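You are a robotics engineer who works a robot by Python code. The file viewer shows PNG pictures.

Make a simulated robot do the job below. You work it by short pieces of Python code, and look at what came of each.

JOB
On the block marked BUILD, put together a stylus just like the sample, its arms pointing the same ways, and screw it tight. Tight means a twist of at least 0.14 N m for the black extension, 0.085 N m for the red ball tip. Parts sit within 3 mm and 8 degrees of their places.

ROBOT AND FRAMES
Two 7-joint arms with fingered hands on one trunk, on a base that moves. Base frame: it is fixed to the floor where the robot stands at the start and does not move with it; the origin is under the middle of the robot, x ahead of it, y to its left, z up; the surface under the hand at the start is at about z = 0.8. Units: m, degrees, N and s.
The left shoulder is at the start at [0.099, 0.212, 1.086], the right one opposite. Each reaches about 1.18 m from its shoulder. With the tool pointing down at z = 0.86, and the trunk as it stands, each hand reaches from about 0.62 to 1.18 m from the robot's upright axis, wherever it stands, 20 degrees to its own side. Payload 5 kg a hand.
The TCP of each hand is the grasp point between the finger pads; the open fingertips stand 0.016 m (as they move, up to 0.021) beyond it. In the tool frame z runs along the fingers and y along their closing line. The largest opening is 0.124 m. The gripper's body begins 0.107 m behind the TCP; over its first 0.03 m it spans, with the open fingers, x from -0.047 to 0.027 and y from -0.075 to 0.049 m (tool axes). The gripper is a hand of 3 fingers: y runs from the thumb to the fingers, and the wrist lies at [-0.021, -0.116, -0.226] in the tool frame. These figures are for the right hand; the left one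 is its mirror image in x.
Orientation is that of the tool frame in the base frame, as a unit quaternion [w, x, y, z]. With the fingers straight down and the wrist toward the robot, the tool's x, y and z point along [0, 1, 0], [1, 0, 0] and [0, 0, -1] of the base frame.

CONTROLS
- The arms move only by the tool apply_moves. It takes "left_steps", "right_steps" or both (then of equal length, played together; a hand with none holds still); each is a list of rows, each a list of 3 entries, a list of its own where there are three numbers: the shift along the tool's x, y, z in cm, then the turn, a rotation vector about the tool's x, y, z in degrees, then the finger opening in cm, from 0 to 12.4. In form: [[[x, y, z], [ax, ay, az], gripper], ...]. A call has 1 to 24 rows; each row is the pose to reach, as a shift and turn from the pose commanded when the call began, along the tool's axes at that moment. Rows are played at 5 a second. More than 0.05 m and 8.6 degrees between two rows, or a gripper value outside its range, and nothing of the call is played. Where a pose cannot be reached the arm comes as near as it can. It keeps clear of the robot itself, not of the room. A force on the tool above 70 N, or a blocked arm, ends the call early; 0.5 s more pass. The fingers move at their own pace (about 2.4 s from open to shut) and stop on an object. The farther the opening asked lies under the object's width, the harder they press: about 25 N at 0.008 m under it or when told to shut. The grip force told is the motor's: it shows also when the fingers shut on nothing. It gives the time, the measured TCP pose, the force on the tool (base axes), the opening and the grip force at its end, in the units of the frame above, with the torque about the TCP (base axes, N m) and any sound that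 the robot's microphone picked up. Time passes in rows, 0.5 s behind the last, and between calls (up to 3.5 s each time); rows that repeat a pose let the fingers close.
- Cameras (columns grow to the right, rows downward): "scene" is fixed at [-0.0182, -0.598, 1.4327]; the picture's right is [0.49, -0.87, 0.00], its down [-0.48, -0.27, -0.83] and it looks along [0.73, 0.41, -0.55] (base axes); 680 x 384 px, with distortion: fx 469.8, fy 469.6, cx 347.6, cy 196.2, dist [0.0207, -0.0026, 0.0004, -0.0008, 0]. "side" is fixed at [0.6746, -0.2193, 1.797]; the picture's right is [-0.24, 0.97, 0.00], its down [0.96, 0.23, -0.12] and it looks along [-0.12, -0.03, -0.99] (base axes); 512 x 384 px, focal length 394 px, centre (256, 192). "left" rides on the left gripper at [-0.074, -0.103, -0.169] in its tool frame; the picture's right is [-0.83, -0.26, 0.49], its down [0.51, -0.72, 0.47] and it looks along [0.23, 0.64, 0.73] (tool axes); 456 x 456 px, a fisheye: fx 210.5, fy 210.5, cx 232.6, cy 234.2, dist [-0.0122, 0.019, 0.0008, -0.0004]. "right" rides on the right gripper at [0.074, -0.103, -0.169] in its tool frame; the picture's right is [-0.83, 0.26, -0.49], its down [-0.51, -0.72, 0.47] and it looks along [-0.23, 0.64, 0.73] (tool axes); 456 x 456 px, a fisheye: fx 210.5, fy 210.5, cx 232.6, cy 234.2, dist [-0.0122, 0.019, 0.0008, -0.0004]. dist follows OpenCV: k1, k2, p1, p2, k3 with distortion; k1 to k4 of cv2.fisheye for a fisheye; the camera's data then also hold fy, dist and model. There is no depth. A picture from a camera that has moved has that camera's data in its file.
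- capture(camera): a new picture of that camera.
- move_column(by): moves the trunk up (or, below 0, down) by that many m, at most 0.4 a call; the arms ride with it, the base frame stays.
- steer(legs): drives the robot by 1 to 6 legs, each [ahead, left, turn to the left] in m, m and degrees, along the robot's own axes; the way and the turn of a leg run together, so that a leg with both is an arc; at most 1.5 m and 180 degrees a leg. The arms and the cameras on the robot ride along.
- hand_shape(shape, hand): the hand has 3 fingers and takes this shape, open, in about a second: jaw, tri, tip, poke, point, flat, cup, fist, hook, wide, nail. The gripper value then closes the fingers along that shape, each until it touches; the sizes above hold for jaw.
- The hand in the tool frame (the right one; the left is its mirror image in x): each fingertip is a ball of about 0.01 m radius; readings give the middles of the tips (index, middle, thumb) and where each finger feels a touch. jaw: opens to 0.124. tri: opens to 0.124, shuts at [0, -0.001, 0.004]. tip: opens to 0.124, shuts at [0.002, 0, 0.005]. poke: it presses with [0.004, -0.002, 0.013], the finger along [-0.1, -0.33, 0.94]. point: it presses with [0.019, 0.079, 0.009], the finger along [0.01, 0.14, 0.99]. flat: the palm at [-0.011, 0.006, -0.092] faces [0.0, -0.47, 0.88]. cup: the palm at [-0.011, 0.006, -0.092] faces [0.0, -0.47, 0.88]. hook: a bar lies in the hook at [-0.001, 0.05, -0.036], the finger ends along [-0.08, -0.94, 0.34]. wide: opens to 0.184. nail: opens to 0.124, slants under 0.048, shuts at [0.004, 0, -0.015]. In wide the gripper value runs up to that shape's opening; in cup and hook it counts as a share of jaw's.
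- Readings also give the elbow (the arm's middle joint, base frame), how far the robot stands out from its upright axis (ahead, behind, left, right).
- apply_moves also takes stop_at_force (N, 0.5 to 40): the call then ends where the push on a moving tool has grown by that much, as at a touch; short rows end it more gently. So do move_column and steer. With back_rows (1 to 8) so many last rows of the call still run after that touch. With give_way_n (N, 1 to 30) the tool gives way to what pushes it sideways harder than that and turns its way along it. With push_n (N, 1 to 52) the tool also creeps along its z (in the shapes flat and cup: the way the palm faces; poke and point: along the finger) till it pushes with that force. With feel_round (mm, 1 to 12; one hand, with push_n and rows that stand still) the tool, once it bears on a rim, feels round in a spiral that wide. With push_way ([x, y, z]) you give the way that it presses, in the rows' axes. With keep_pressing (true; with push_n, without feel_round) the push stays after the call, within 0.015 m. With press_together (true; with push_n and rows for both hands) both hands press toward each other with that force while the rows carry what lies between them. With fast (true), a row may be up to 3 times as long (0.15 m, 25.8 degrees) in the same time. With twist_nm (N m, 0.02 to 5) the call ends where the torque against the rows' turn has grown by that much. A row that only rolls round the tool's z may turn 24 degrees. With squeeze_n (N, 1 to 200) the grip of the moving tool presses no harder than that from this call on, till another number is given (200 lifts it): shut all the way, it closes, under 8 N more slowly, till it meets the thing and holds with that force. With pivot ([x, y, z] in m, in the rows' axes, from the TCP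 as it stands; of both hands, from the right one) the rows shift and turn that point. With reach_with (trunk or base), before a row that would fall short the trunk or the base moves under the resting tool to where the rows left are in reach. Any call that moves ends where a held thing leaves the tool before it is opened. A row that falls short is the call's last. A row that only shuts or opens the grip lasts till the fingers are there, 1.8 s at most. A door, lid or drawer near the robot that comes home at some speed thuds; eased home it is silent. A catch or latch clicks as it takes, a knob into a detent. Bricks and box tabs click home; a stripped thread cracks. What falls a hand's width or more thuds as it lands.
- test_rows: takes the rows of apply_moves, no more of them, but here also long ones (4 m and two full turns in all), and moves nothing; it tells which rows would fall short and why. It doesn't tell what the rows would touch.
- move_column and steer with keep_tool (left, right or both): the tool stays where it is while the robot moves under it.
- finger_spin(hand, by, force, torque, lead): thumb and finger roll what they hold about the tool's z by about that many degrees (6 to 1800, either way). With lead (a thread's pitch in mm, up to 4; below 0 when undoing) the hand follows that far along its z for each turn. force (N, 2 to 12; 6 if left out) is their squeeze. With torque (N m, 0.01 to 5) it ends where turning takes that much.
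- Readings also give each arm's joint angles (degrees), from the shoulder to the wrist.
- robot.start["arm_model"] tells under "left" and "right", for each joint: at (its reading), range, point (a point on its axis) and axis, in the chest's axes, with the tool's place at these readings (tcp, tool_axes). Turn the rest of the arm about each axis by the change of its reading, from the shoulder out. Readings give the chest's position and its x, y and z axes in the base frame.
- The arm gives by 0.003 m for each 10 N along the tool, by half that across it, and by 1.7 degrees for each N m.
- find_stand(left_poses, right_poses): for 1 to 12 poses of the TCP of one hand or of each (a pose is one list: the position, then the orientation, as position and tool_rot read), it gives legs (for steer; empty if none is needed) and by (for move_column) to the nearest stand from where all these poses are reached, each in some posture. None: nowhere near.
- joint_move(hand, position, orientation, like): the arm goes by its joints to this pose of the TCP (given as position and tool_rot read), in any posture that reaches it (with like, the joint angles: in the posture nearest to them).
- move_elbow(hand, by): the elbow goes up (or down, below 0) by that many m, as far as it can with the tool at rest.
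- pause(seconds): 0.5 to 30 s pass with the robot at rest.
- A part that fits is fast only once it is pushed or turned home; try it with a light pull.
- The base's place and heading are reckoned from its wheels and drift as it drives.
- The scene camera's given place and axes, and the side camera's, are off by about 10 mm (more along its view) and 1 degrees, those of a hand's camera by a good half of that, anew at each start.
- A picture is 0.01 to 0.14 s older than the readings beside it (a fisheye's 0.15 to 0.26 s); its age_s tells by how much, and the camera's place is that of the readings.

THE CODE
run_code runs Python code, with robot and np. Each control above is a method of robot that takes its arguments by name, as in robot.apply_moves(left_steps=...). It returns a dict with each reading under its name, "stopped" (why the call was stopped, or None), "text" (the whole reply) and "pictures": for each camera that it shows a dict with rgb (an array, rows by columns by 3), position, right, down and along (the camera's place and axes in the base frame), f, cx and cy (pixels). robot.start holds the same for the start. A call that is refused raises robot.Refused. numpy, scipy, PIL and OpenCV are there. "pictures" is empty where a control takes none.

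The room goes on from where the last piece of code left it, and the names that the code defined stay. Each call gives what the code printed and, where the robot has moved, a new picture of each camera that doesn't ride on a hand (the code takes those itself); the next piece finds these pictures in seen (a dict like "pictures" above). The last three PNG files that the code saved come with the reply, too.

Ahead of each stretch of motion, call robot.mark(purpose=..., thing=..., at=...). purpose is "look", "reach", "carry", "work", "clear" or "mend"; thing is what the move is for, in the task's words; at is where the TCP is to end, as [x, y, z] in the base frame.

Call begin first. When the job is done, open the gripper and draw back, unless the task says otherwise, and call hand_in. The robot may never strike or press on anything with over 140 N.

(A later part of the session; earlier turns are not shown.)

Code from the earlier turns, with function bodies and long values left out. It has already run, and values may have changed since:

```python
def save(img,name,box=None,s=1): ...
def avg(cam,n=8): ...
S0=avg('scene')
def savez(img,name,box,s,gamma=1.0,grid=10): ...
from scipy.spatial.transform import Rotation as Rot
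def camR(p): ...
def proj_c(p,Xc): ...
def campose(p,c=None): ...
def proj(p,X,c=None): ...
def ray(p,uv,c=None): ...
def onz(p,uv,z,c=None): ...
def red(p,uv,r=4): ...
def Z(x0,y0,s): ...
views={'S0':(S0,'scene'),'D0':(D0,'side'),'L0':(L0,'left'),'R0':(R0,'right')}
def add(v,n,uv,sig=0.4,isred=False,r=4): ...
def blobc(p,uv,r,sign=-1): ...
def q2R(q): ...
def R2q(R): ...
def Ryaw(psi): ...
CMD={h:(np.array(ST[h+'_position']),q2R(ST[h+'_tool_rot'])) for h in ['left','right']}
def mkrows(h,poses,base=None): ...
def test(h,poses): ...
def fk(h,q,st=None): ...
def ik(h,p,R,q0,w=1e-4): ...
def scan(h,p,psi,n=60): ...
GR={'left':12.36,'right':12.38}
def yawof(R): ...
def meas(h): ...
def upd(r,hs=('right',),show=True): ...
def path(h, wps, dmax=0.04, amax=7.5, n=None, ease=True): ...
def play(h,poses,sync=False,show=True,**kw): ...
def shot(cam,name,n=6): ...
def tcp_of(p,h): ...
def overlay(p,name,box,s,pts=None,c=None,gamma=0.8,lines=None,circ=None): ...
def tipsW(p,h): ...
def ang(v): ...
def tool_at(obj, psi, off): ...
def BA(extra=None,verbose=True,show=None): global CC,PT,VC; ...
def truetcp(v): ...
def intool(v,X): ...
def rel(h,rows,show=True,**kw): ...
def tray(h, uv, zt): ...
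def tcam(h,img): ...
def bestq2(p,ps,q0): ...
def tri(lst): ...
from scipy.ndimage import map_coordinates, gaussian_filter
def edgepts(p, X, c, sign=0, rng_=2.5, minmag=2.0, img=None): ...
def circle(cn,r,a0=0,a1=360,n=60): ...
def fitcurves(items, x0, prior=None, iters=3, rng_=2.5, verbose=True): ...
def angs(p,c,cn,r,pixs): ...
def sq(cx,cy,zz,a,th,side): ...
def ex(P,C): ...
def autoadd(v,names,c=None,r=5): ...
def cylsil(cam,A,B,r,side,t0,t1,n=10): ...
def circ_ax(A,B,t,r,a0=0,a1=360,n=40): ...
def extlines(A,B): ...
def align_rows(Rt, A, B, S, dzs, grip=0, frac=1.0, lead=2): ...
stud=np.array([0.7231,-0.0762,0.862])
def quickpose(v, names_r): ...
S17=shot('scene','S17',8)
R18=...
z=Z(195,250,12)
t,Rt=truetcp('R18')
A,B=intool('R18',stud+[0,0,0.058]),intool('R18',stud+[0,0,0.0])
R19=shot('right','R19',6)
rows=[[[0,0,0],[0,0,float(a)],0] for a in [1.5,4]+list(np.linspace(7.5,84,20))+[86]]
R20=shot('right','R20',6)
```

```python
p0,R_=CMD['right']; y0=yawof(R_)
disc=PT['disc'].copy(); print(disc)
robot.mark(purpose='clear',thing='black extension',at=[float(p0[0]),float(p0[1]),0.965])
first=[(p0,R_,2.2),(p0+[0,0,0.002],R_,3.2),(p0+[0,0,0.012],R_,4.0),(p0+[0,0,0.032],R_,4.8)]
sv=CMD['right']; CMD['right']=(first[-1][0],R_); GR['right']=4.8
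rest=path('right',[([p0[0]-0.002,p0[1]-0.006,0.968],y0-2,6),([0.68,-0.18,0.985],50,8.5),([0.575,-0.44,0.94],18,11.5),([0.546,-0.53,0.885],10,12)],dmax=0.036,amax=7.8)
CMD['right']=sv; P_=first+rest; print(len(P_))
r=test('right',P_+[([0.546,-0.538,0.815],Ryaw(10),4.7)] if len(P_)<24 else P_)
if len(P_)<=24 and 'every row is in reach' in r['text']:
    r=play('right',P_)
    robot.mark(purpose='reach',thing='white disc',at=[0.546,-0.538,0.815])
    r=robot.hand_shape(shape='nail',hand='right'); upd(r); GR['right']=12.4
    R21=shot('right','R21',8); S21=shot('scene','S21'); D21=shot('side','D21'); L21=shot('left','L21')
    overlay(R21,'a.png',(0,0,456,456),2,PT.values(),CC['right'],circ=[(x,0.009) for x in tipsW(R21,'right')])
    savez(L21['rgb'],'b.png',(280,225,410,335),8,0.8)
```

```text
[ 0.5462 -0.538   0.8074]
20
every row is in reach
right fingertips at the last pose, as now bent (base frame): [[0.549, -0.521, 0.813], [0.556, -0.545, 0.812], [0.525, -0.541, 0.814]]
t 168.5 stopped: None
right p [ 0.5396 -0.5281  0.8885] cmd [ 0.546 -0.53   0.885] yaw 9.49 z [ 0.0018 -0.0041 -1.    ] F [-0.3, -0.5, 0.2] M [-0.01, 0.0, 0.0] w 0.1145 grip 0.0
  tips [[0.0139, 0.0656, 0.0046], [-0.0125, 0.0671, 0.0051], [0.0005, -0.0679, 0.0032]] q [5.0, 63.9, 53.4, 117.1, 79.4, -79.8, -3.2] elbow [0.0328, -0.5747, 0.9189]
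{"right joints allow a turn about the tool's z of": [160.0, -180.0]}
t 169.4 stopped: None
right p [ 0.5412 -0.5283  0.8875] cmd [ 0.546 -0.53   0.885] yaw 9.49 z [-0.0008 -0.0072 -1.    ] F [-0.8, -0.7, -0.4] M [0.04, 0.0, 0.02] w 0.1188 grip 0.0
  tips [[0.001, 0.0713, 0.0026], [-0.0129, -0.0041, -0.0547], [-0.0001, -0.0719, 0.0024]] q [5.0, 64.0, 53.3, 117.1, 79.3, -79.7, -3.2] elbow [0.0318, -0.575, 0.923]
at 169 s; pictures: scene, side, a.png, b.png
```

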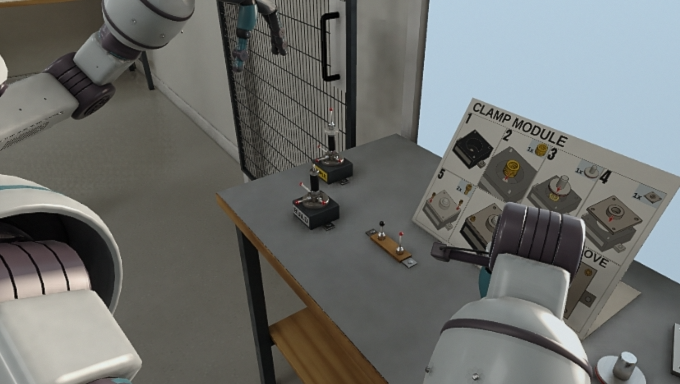

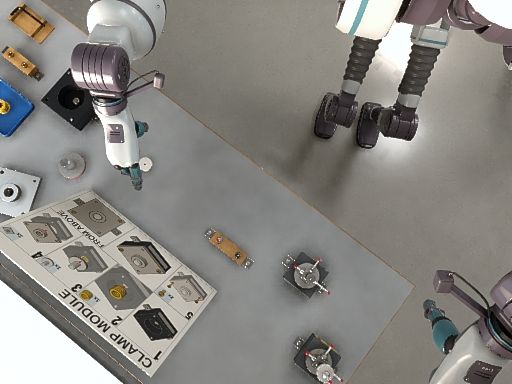

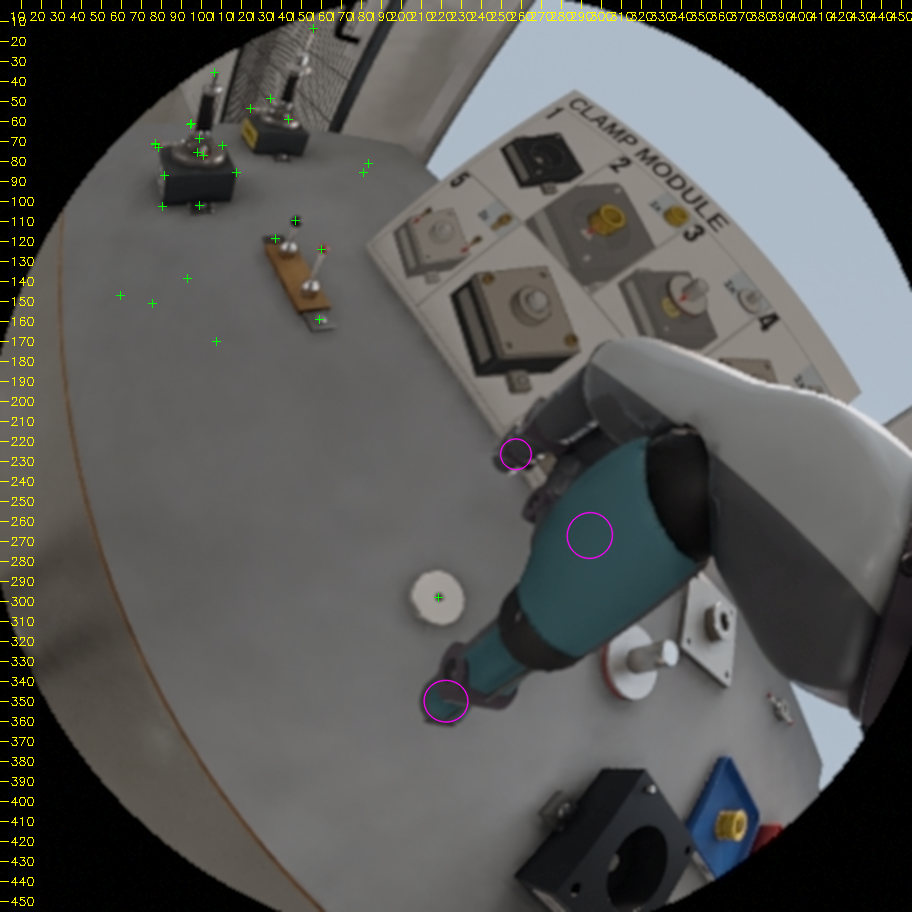

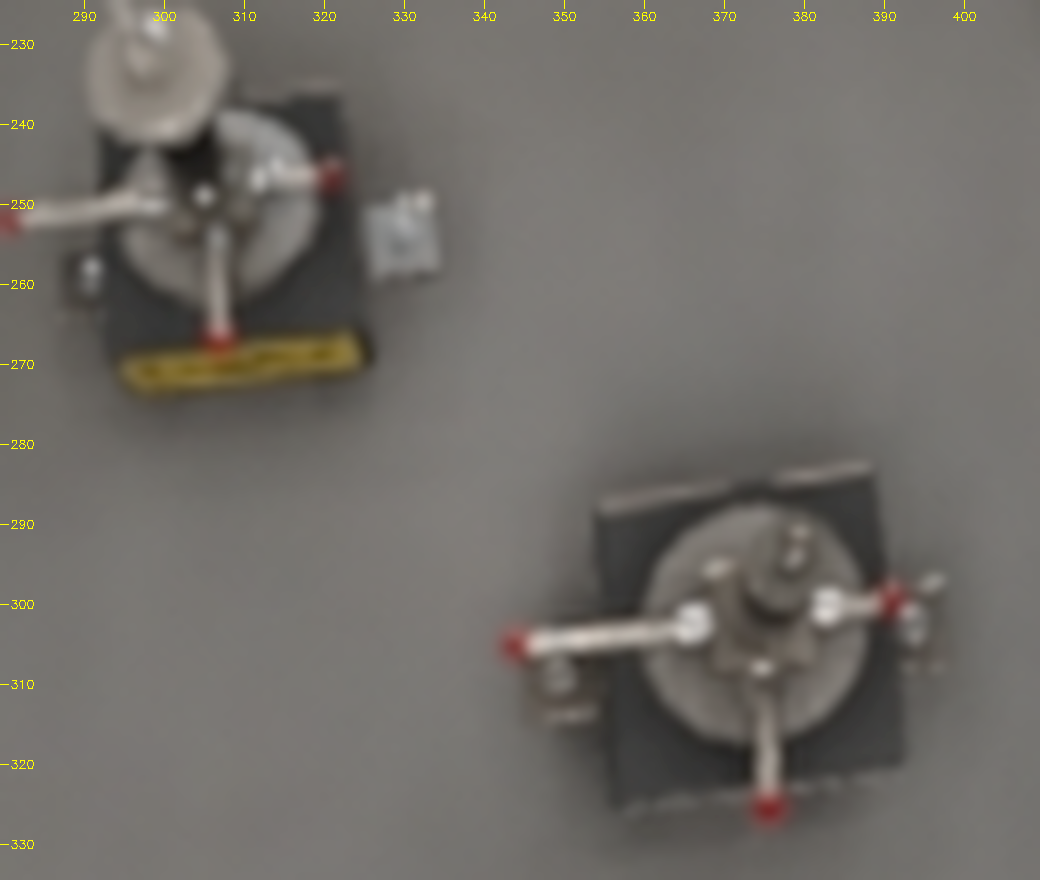

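```python
sa=np.array([PT['sa_top'][0],PT['sa_top'][1],0.862]); print(sa)
def bandz(p,c,base,z0,z1):
    # brightness along the side of the extension facing the camera
    t_=campose(p,c)[1]; v=(t_-base)[:2]; v=v/np.linalg.norm(v)*0.009
    zs=np.arange(z0,z1,0.0002); u=proj(p,np.c_[np.full(len(zs),base[0]+v[0]),np.full(len(zs),base[1]+v[1]),zs],c)
    g=map_coordinates(p['rgb'].astype(float).mean(2),[u[:,1],u[:,0]],order=3); d=np.gradient(g)
    return zs[np.argmin(d[:len(d)//2])].round(4),zs[len(d)//2+np.argmax(d[len(d)//2:])].round(4)
print('build',bandz(S21,CC['scene'],stud,0.864,0.92),'sample',bandz(S21,CC['scene'],sa,0.864,0.92),'on table',bandz(S0,CC['scene'],PT['ext_face'],0.8025,0.8585))
overlay(S21,'a.png',(285,100,360,215),9,[stud,stud+[0,0,.058],stud+[0,0,.074],sa,sa+[0,0,.058]],CC['scene'],gamma=0.7)
autoadd('R21',['tipball','sa_top'],r=3); add('R21','blk',blobc(R21,(147.3,110),4),0.5)
dd=PT['disc']
x=fitcurves([(R21,CC['right'],lambda x:circle([x[0],x[1],dd[2]],x[2],0,360,60),0)],[dd[0],dd[1],0.018])
add('R21','disc',proj(R21,[x[0],x[1],dd[2]],CC['right'])[0],0.25)
BA(ex,show=('disc','tip'))
t,Rt=truetcp('R21'); print(t,yawof(Rt),Rt[:,2],intool('R21',PT['disc']))
dd=PT['disc']
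overlay(R21,'b.png',(195,275,245,325),16,[dd],VC['R21'],gamma=0.7,lines=[circle(dd,0.018),circle([dd[0],dd[1],0.8005],0.018)])
overlay(S0,'c.png',(470,330,515,370),18,[dd],VC['S0'],gamma=0.7,lines=[circle(dd,0.018),circle([dd[0],dd[1],0.8005],0.018)])
```

```text
[ 0.9098 -0.0062  0.862 ]
build (np.float64(0.8732), np.float64(0.9138)) sample (np.float64(0.8738), np.float64(0.9184)) on table (np.float64(0.8083), np.float64(0.8499))
n [60] rms 0.259449801343279 x [ 0.5467 -0.5386  0.018 ] sd [0.0001 0.0001 0.0001]
scene [-1.2012 -4.9467  5.7164] [ 0.5444 -0.8304 -0.2074] sd [3.4 2.7 2.4]
side [  5.4129   5.0917 -10.2478] [0.6749 0.174  0.2246] sd [4.8 4.9 2.2]
left [ 6.7659 -1.1554 -0.3854] [ 0.0848  0.2221 -0.1531] sd [2.  2.1 1.9]
right [-5.3088  0.5274  8.4659] [-0.1666 -0.374  -0.2228] sd [0.6 0.6 0.8]
  L0 [ 0.33 -0.07 -0.02] [ 0.02  0.04 -0.03]
  R0 [ 0.34  0.29 -0.57] [-0.05 -0.01 -0.1 ]
  R1 [-0.21 -0.01 -0.48] [-0.41  0.06 -0.12]
  R2 [1.49 0.05 0.88] [ 0.08  0.07 -0.1 ]
  R3 [-1.04  0.19  0.53] [-0.09 -0.18  0.02]
  R5 [ 0.48 -1.2  -0.96] [0.15 0.01 0.06]
  R6 [-0.55  0.89  0.35] [-0.08 -0.11 -0.05]
  R7 [-0.21  0.1   0.12] [ 0.04 -0.02  0.02]
  R9 [-1.24 -0.41  0.07] [0.08 0.06 0.06]
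  R10 [-0.31 -0.44 -0.13] [ 0.04 -0.03  0.04]
  R12 [ 0.89 -0.18 -0.11] [0.14 0.21 0.04]
  R13 [-0.18 -0.67  0.62] [ 0.07 -0.06  0.02]
  R18 [-1.09  0.64  0.59] [-0.1  -0.06 -0.02]
  R17 [ 0.53 -0.08 -0.23] [-0.01 -0.08  0.07]
  R21 [-0.17  0.33 -0.17] [ 0.09 -0.09  0.  ]
disc [ 0.5464 -0.538   0.8074] [1.  0.9 1.2]
tipball [ 0.6912 -0.3039  0.856 ] [0.6 0.6 0.8]
resid D0 tipball [ 0.8325 -0.0282]
resid R0 tipball [ 1.0631 -0.4909]
resid R3 st_s [ 0.2347 -0.6556]
[ 0.5415 -0.5274  0.8873] 9.627750781301867 [ 0.0001 -0.0065 -1.    ] [-0.0108  0.0032  0.0799]
at 169 s; pictures: a.png, b.png, c.png
```

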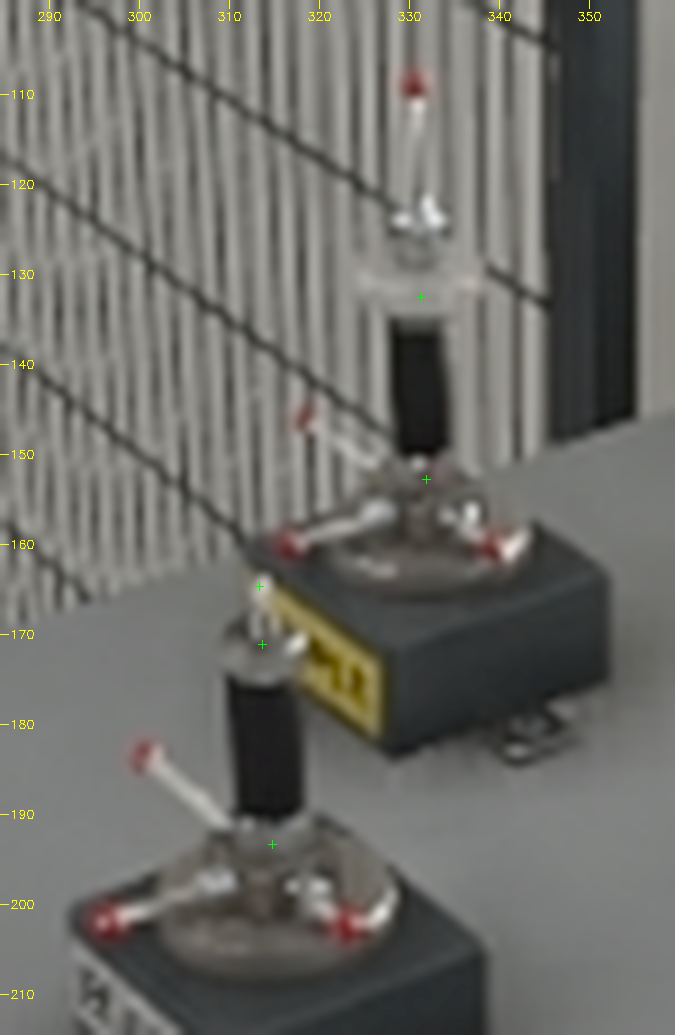

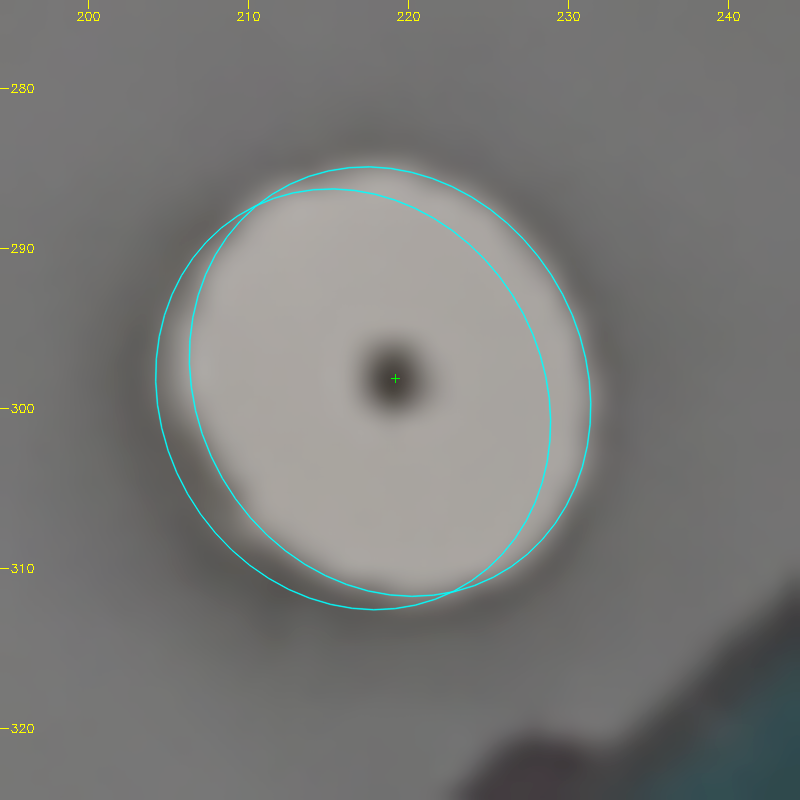

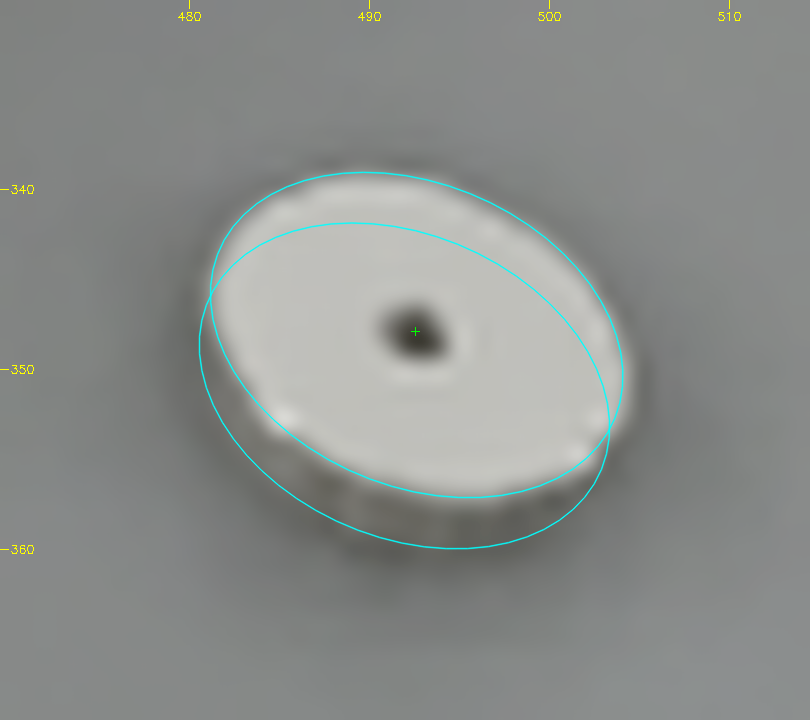

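```python
CMD['right']=(t,Rot.from_matrix([Rt,meas('right')[1]]).mean().as_matrix())
g=tool_at(dd,10,[0.002,0,0])
P_=path('right',[([g[0],g[1],0.85],10,6.0),([g[0],g[1],0.828],10,4.7)],dmax=0.012); P_=P_+[P_[-1]]; print(len(P_))
r=play('right',P_)
R22=shot('right','R22',8); print(tcp_of(R22,'right')[0])
overlay(R22,'a.png',(195,235,285,330),10,[dd],CC['right'],gamma=0.7,lines=[circle(dd,0.018)],circ=[(x,0.008) for x in tipsW(R22,'right')])
```

```text
8
t 171.5 stopped: None
right p [ 0.5463 -0.54    0.827 ] cmd [ 0.5468 -0.54    0.828 ] yaw 9.98 z [-0.0059  0.0023 -1.    ] F [-0.5, 0.0, 0.1] M [-0.03, 0.02, -0.05] w 0.0458 grip 0.1
  tips [[0.0046, 0.031, -0.0152], [-0.0135, -0.0036, -0.0589], [0.0025, -0.033, -0.0144]] q [4.3, 61.6, 48.3, 114.6, 77.2, -74.6, -7.1] elbow [0.0198, -0.566, 0.906]
{"right joints allow a turn about the tool's z of": [160.0, -170.0]}
[ 0.5464 -0.5398  0.8283]
at 172 s; pictures: scene, side, a.png
```

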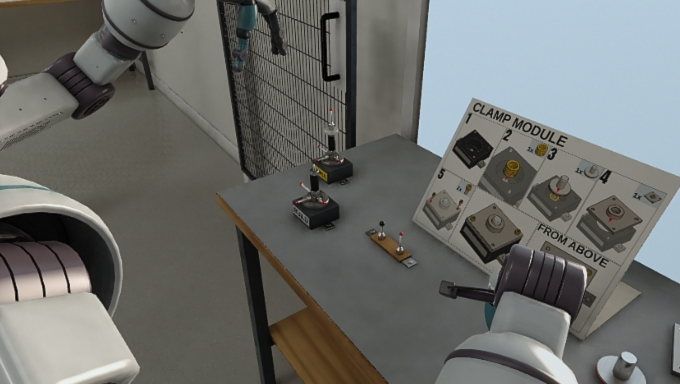

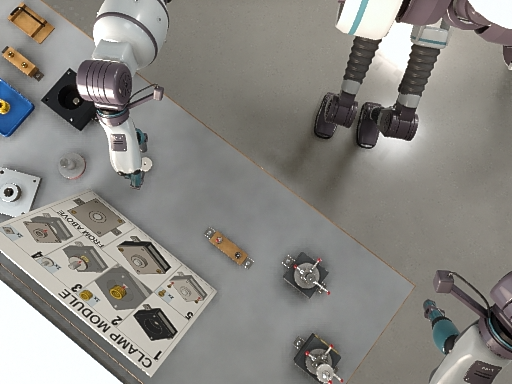

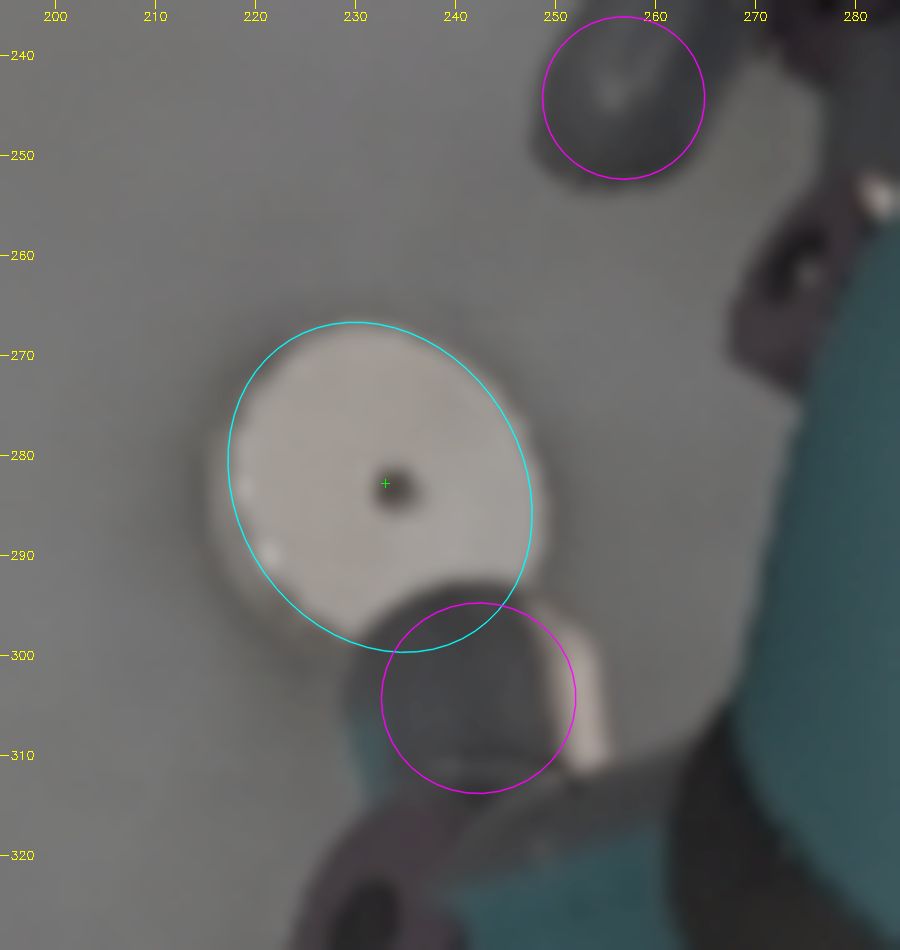

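```python
u=blobc(R22,(234,283.5),4); hd=tray('right',u,0.8277-0.8074); print(u,hd)
sh=(hd[:2]-np.array([0.0036,-0.0005]))*100; print(sh)
CMD['right']=(np.array([0.5464,-0.5399,0.8277]),meas('right')[1])
dn=meas('right')[1].T@np.array([0,0,-1.])
rows=[[[float(sh[0]*min(1,i/2)),float(sh[1]*min(1,i/2)),z_],[0,0,0],4.7] for i,z_ in enumerate([0.5,1.0,1.5,2.0,2.3,2.5,2.7,2.9,3.1,3.3,3.5,3.7,3.9],1)]
r=rel('right',rows,stop_at_force=3)
R23=shot('right','R23',8); print(tcp_of(R23,'right')[0])
overlay(R23,'a.png',(205,225,295,330),9,[dd],CC['right'],gamma=0.7,lines=[circle(dd,0.018)],circ=[(x,0.008) for x in tipsW(R23,'right')])
```

```text
[234.0133 283.4842] [0.0006 0.     0.0203]
[-0.2953  0.0523]
t 174.4 stopped: stopped in row 12 (right hand): the force on the tool changed by as much as was asked; the commanded pose now lies on the row's line, as far along as the tool got
right p [ 0.5476 -0.542   0.7962] cmd [ 0.5476 -0.542   0.7962] yaw 9.98 z [-0.0059  0.0023 -1.    ] F [-0.7, 0.4, 1.4] M [-0.01, -0.06, -0.03] w 0.0466 grip 0.1
  tips [[0.0034, 0.0331, -0.0156], [-0.013, -0.0043, -0.057], [0.0023, -0.0343, -0.0171]] q [3.9, 60.1, 45.8, 113.7, 75.7, -71.9, -8.6] elbow [0.0133, -0.5587, 0.8972]
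{'right_touch': [[0.0074, 0.0295, -0.0037], None, None], "right joints allow a turn about the tool's z of": [110.0, -170.0], 'stopped in row 12 (right hand)': "the force on the tool changed by as much as was asked; the commanded pose now lies on the row's line, as far along as the tool got"}
[ 0.5469 -0.5412  0.7965]
at 174 s; pictures: scene, side, a.png
```

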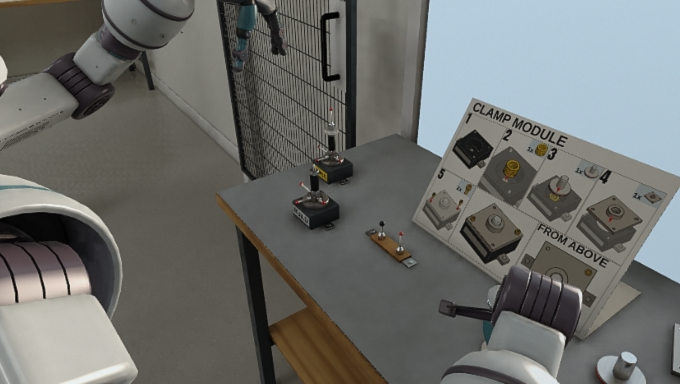

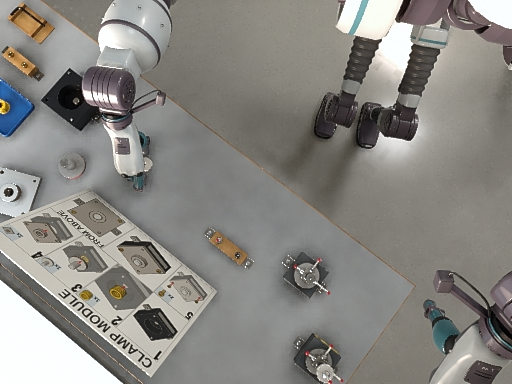

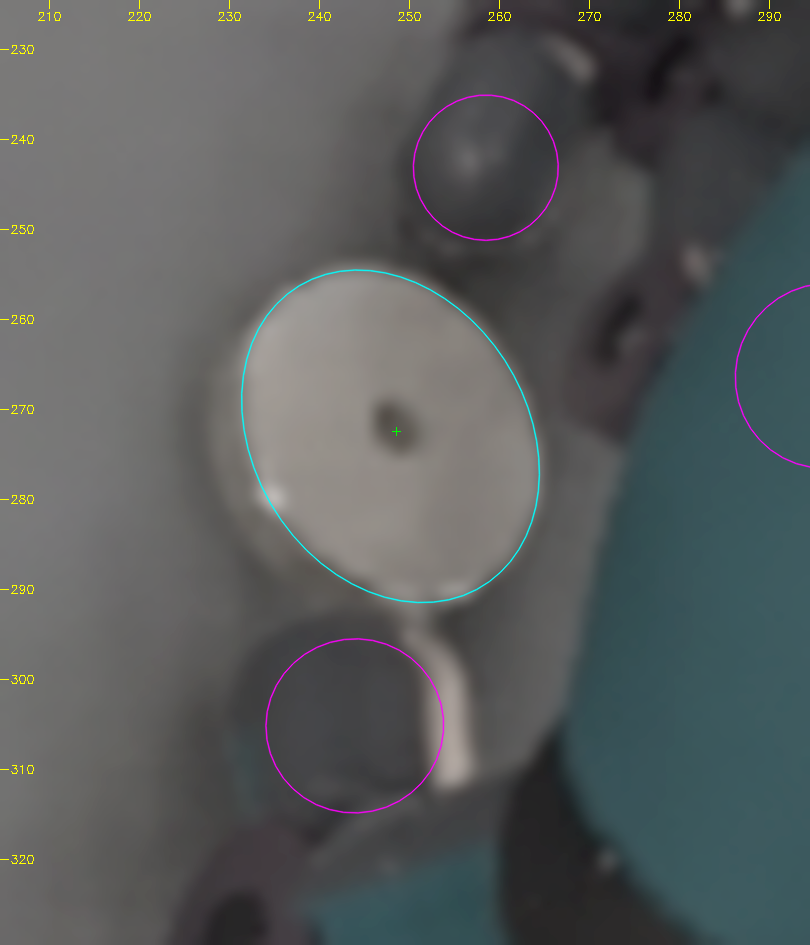

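```python
u=blobc(R23,(248.2,271.7),4); print(u,tray('right',u,0.7964-0.8074))
r=rel('right',[[[0,0,0],[0,0,0],0.0]]*6,squeeze_n=5,push_n=3)
R24=shot('right','R24',8); print(tcp_of(R24,'right')[0])
overlay(R24,'a.png',(205,225,295,330),9,[dd],CC['right'],gamma=0.7,lines=[circle(dd,0.018)],circ=[(x,0.008) for x in tipsW(R24,'right')])
```

```text
[248.5286 271.9286] [ 0.0034  0.0005 -0.011 ]
t 177.1 stopped: None
right p [ 0.5472 -0.5423  0.7957] cmd [ 0.5472 -0.5423  0.7957] yaw 9.98 z [-0.0059  0.0023 -1.    ] F [-0.9, -0.5, 3.5] M [0.0, 0.01, 0.01] w 0.0288 grip 5.0
  tips [[0.0052, 0.0238, -0.0151], [-0.0129, -0.003, -0.0686], [0.0021, -0.0265, -0.017]] q [3.9, 60.1, 45.7, 113.7, 75.7, -71.9, -8.7] elbow [0.0133, -0.5587, 0.8972]
{'left_mean force': [0.04, 0.02, -0.02], 'right_mean force': [-1.49, -0.62, 3.4], 'right_touch': [[0.0036, 0.0171, -0.0115], None, [0.0035, -0.018, -0.0118]], "right joints allow a turn about the tool's z of": [110.0, -170.0]}
[ 0.5465 -0.5415  0.796 ]
at 177 s; pictures: scene, side, a.png
```

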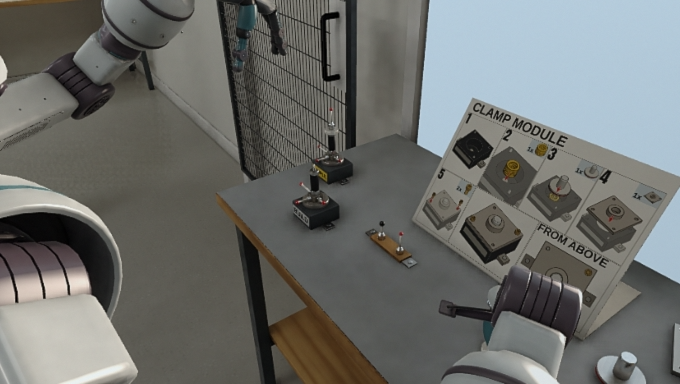

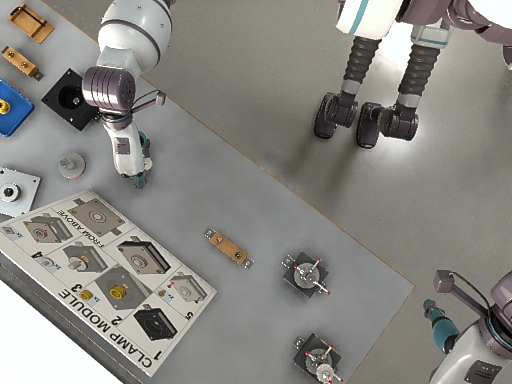

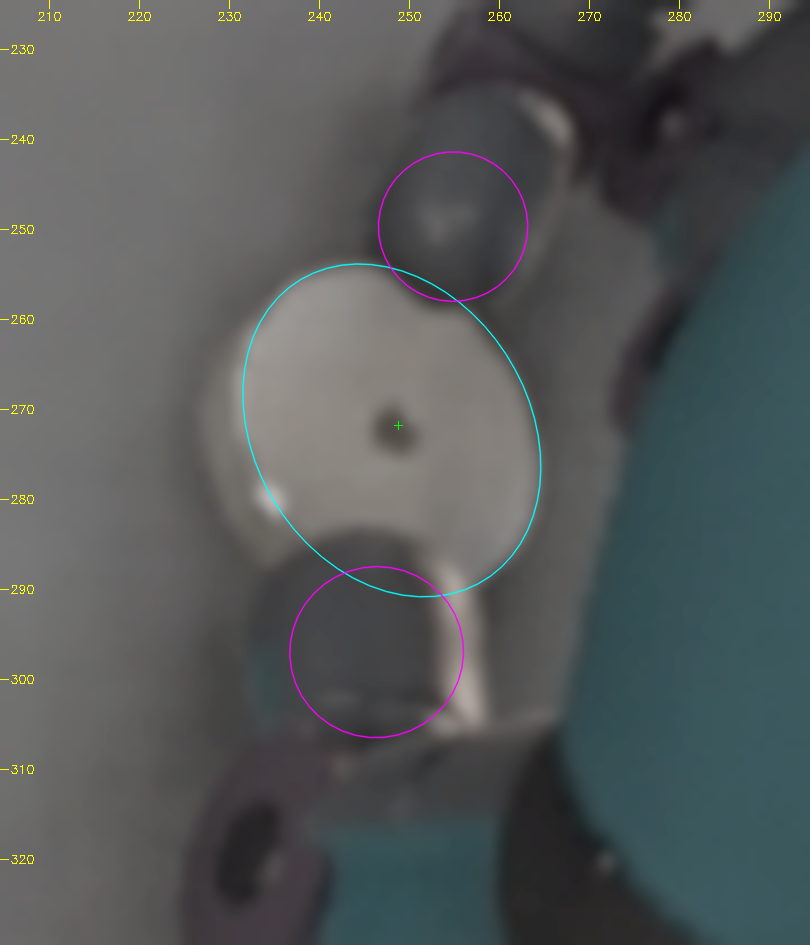

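```python
robot.mark(purpose='carry',thing='white disc',at=[0.722,-0.079,0.917])
r=rel('right',[[[0,0,-0.3],[0,0,0],0.0],[[0,0,-0.8],[0,0,0],0.0],[[0,0,-1.4],[0,0,0],0.0]]); CMD['right']=meas('right')
R25=shot('right','R25',8); print(tcp_of(R25,'right')[0])
dt=np.array([0.0036,0,-0.0115])
overlay(tcam('right',R25['rgb']),'a.png',(205,225,295,330),9,[dt],CC['right'],gamma=0.7,lines=[circle(dt,0.018)])
```

```text
t 178.0 stopped: None
right p [ 0.5477 -0.5416  0.8088] cmd [ 0.5473 -0.5423  0.8097] yaw 9.98 z [-0.0059  0.0023 -1.    ] F [-0.3, 0.7, -0.5] M [0.0, -0.02, 0.02] w 0.028 grip 4.9
  tips [[0.005, 0.023, -0.0142], [-0.0129, -0.003, -0.0686], [0.0021, -0.0265, -0.017]] q [4.2, 60.8, 46.7, 114.0, 76.3, -73.0, -8.1] elbow [0.02, -0.5601, 0.897]
{'right_touch': [[0.0041, 0.0162, -0.0114], None, [0.0043, -0.0178, -0.0083]], "right joints allow a turn about the tool's z of": [110.0, -170.0]}
[ 0.5476 -0.5405  0.8092]
at 178 s; pictures: scene, side, a.png
```

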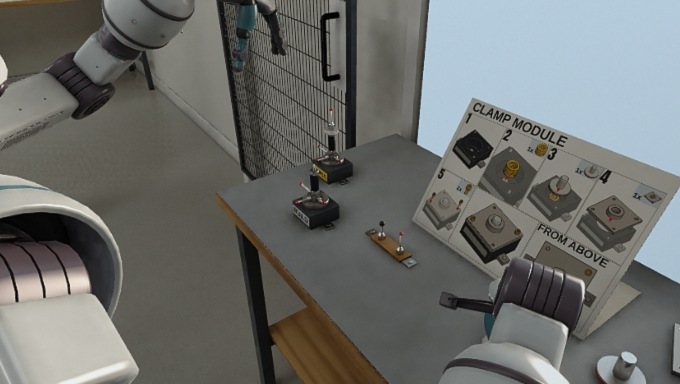

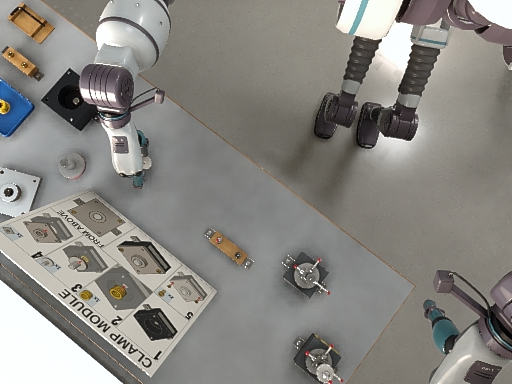

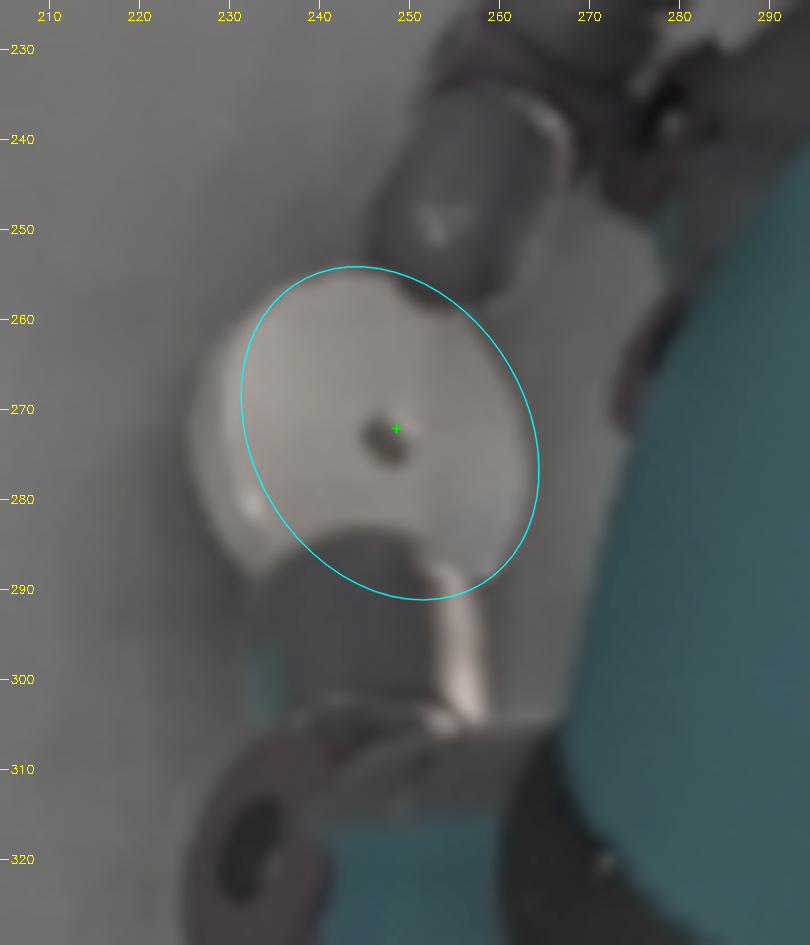

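```python
r=robot.pause(seconds=1.0); upd(r)
R26=shot('right','R26',8)
def discfit(R_,x0,arcs,z0=None):
    T=tcam('right',R_['rgb'])
    def cf(x,a,b):
        P=circle([0,0,0],0.018,a,b,int(abs(b-a)/5)+2); return Rot.from_rotvec([x[3],x[4],0]).apply(P)+x[:3]
    return fitcurves([(T,CC['right'],lambda x,a=a,b=b:cf(x,a,b),0) for a,b in arcs],x0,prior=lambda x:[(x[2]-z0)/0.001,x[3]/0.1,x[4]/0.1],rng_=1.8),cf
for R_ in (R24,R25,R26): print(blobc(R_,(247.5,273),4))
overlay(tcam('right',R26['rgb']),'a.png',(205,225,295,330),9,[dt],CC['right'],gamma=0.7,lines=[circle(dt,0.018)])
```

```text
t 179.0 stopped: None
right p [ 0.5476 -0.5417  0.8085] cmd [ 0.5477 -0.5416  0.8088] yaw 9.98 z [-0.0059  0.0023 -1.    ] F [0.1, 0.2, 0.0] M [0.02, 0.04, -0.02] w 0.028 grip 4.7
  tips [[0.005, 0.023, -0.0142], [-0.0129, -0.003, -0.0686], [0.0021, -0.0265, -0.017]] q [4.2, 60.8, 46.7, 113.9, 76.3, -73.1, -8.1] elbow [0.02, -0.5601, 0.897]
{'left_mean force': [0.18, -0.39, 0.36], 'right_mean force': [-0.04, -0.13, -0.35], 'right_touch': [[0.0034, 0.0161, -0.0107], None, [0.0037, -0.0184, -0.0077]]}
[248.3514 272.462 ]
[247.2366 273.7928]
[247.2133 273.7292]
at 179 s; pictures: scene, side, a.png
```

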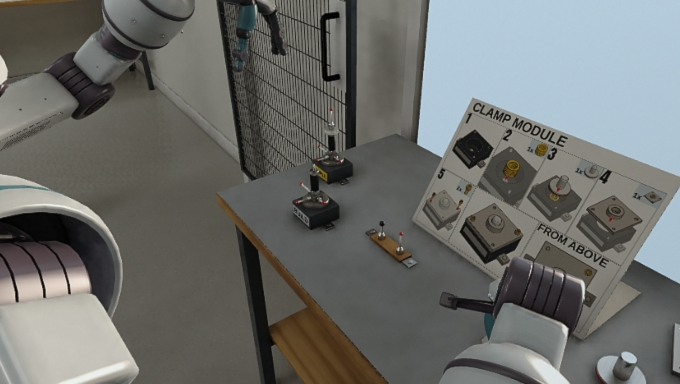

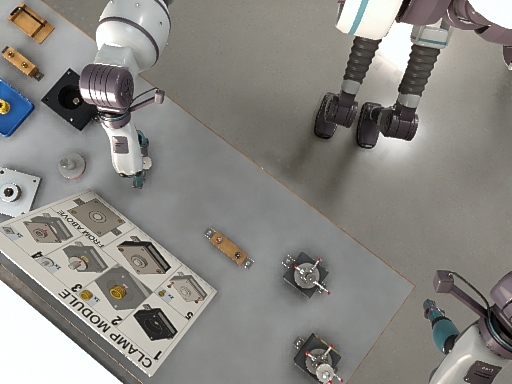

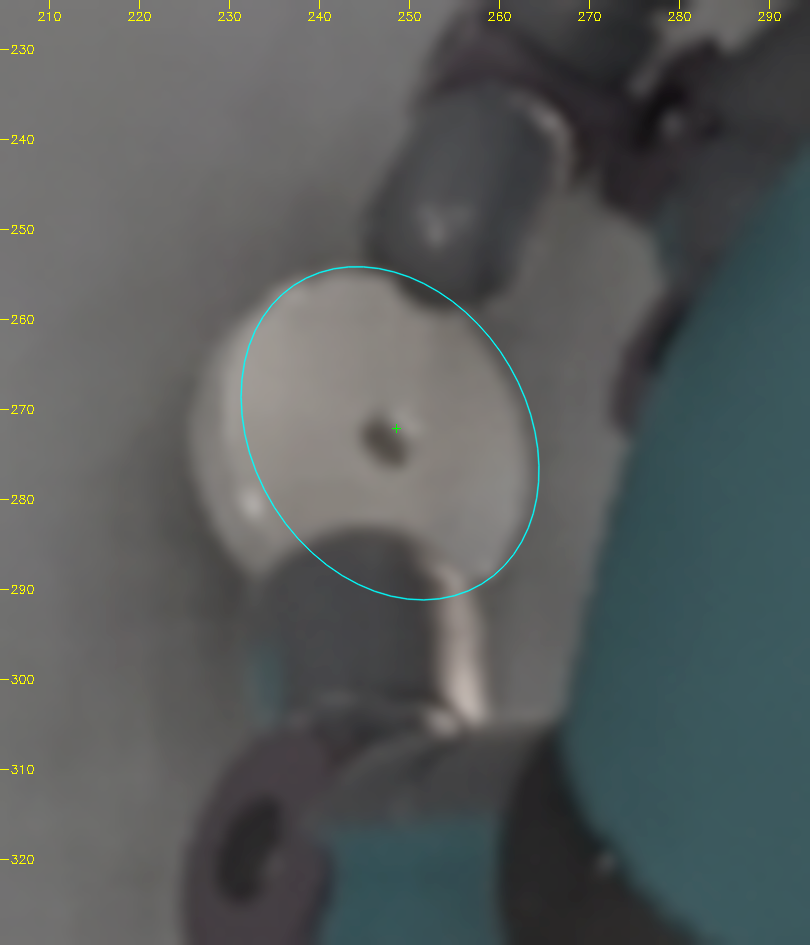

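```python
etop=np.array([0.7232,-0.0759,0.937])
g=tool_at(etop,30,[0.0038,-0.0008,0])
CMD['right']=(np.array([0.5476,-0.5412,0.809]),meas('right')[1])
P_=path('right',[([0.549,-0.535,0.85],10,0),([0.585,-0.44,0.93],14,0),([0.68,-0.19,0.972],25,0),([g[0]-0.003,g[1]-0.008,0.962],30,0),([g[0],g[1],0.950],30,0)],dmax=0.028)
# softer start and stop
P_=path('right',[([0.549,-0.535,0.85],10,0),([0.585,-0.44,0.93],14,0),([0.68,-0.19,0.972],25,0),([g[0]-0.003,g[1]-0.008,0.962],30,0),([g[0],g[1],0.950],30,0)],n=400,ease=False)
w=np.r_[0.25,0.5,0.75,np.ones(16),0.8,0.55,0.3,0.1]; idx=np.clip((np.cumsum(w)/w.sum()*400).round().astype(int)-1,0,399); P_=[P_[i] for i in idx]; P_.append(P_[-1])
print(len(P_),max(np.linalg.norm(P_[i][0]-P_[i-1][0]) for i in range(1,len(P_))))
r=test('right',P_)
if 'every row is in reach' in r['text']:
    r=play('right',P_)
    R27=shot('right','R27',10); S27=shot('scene','S27')
    overlay(R27,'a.png',(185,225,295,330),9,PT.values(),CC['right'],gamma=0.7)
    overlay(R27,'b.png',(0,0,456,456),2,PT.values(),CC['right'])
```

```text
24 0.030133202427111785
every row is in reach
right fingertips at the last pose, as now bent (base frame): [[0.743, -0.064, 0.965], [0.73, -0.093, 1.02], [0.702, -0.09, 0.968]]
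t 184.1 stopped: None
right p [ 0.726  -0.0806  0.9521] cmd [ 0.7258 -0.0788  0.95  ] yaw 29.74 z [ 0.0027  0.0007 -1.    ] F [0.6, 0.6, 0.9] M [0.01, 0.02, -0.01] w 0.0279 grip 5.4
  tips [[0.005, 0.023, -0.0142], [-0.0129, -0.003, -0.0686], [0.0021, -0.0265, -0.017]] q [-9.0, 130.8, 44.9, 118.2, 88.3, -38.6, 38.3] elbow [0.3578, -0.4773, 1.3071]
{'right_touch': [[0.0031, 0.0161, -0.0112], None, [0.003, -0.0181, -0.0074]], "right joints allow a turn about the tool's z of": [110.0, -150.0]}
at 184 s; pictures: scene, side, a.png, b.png
```

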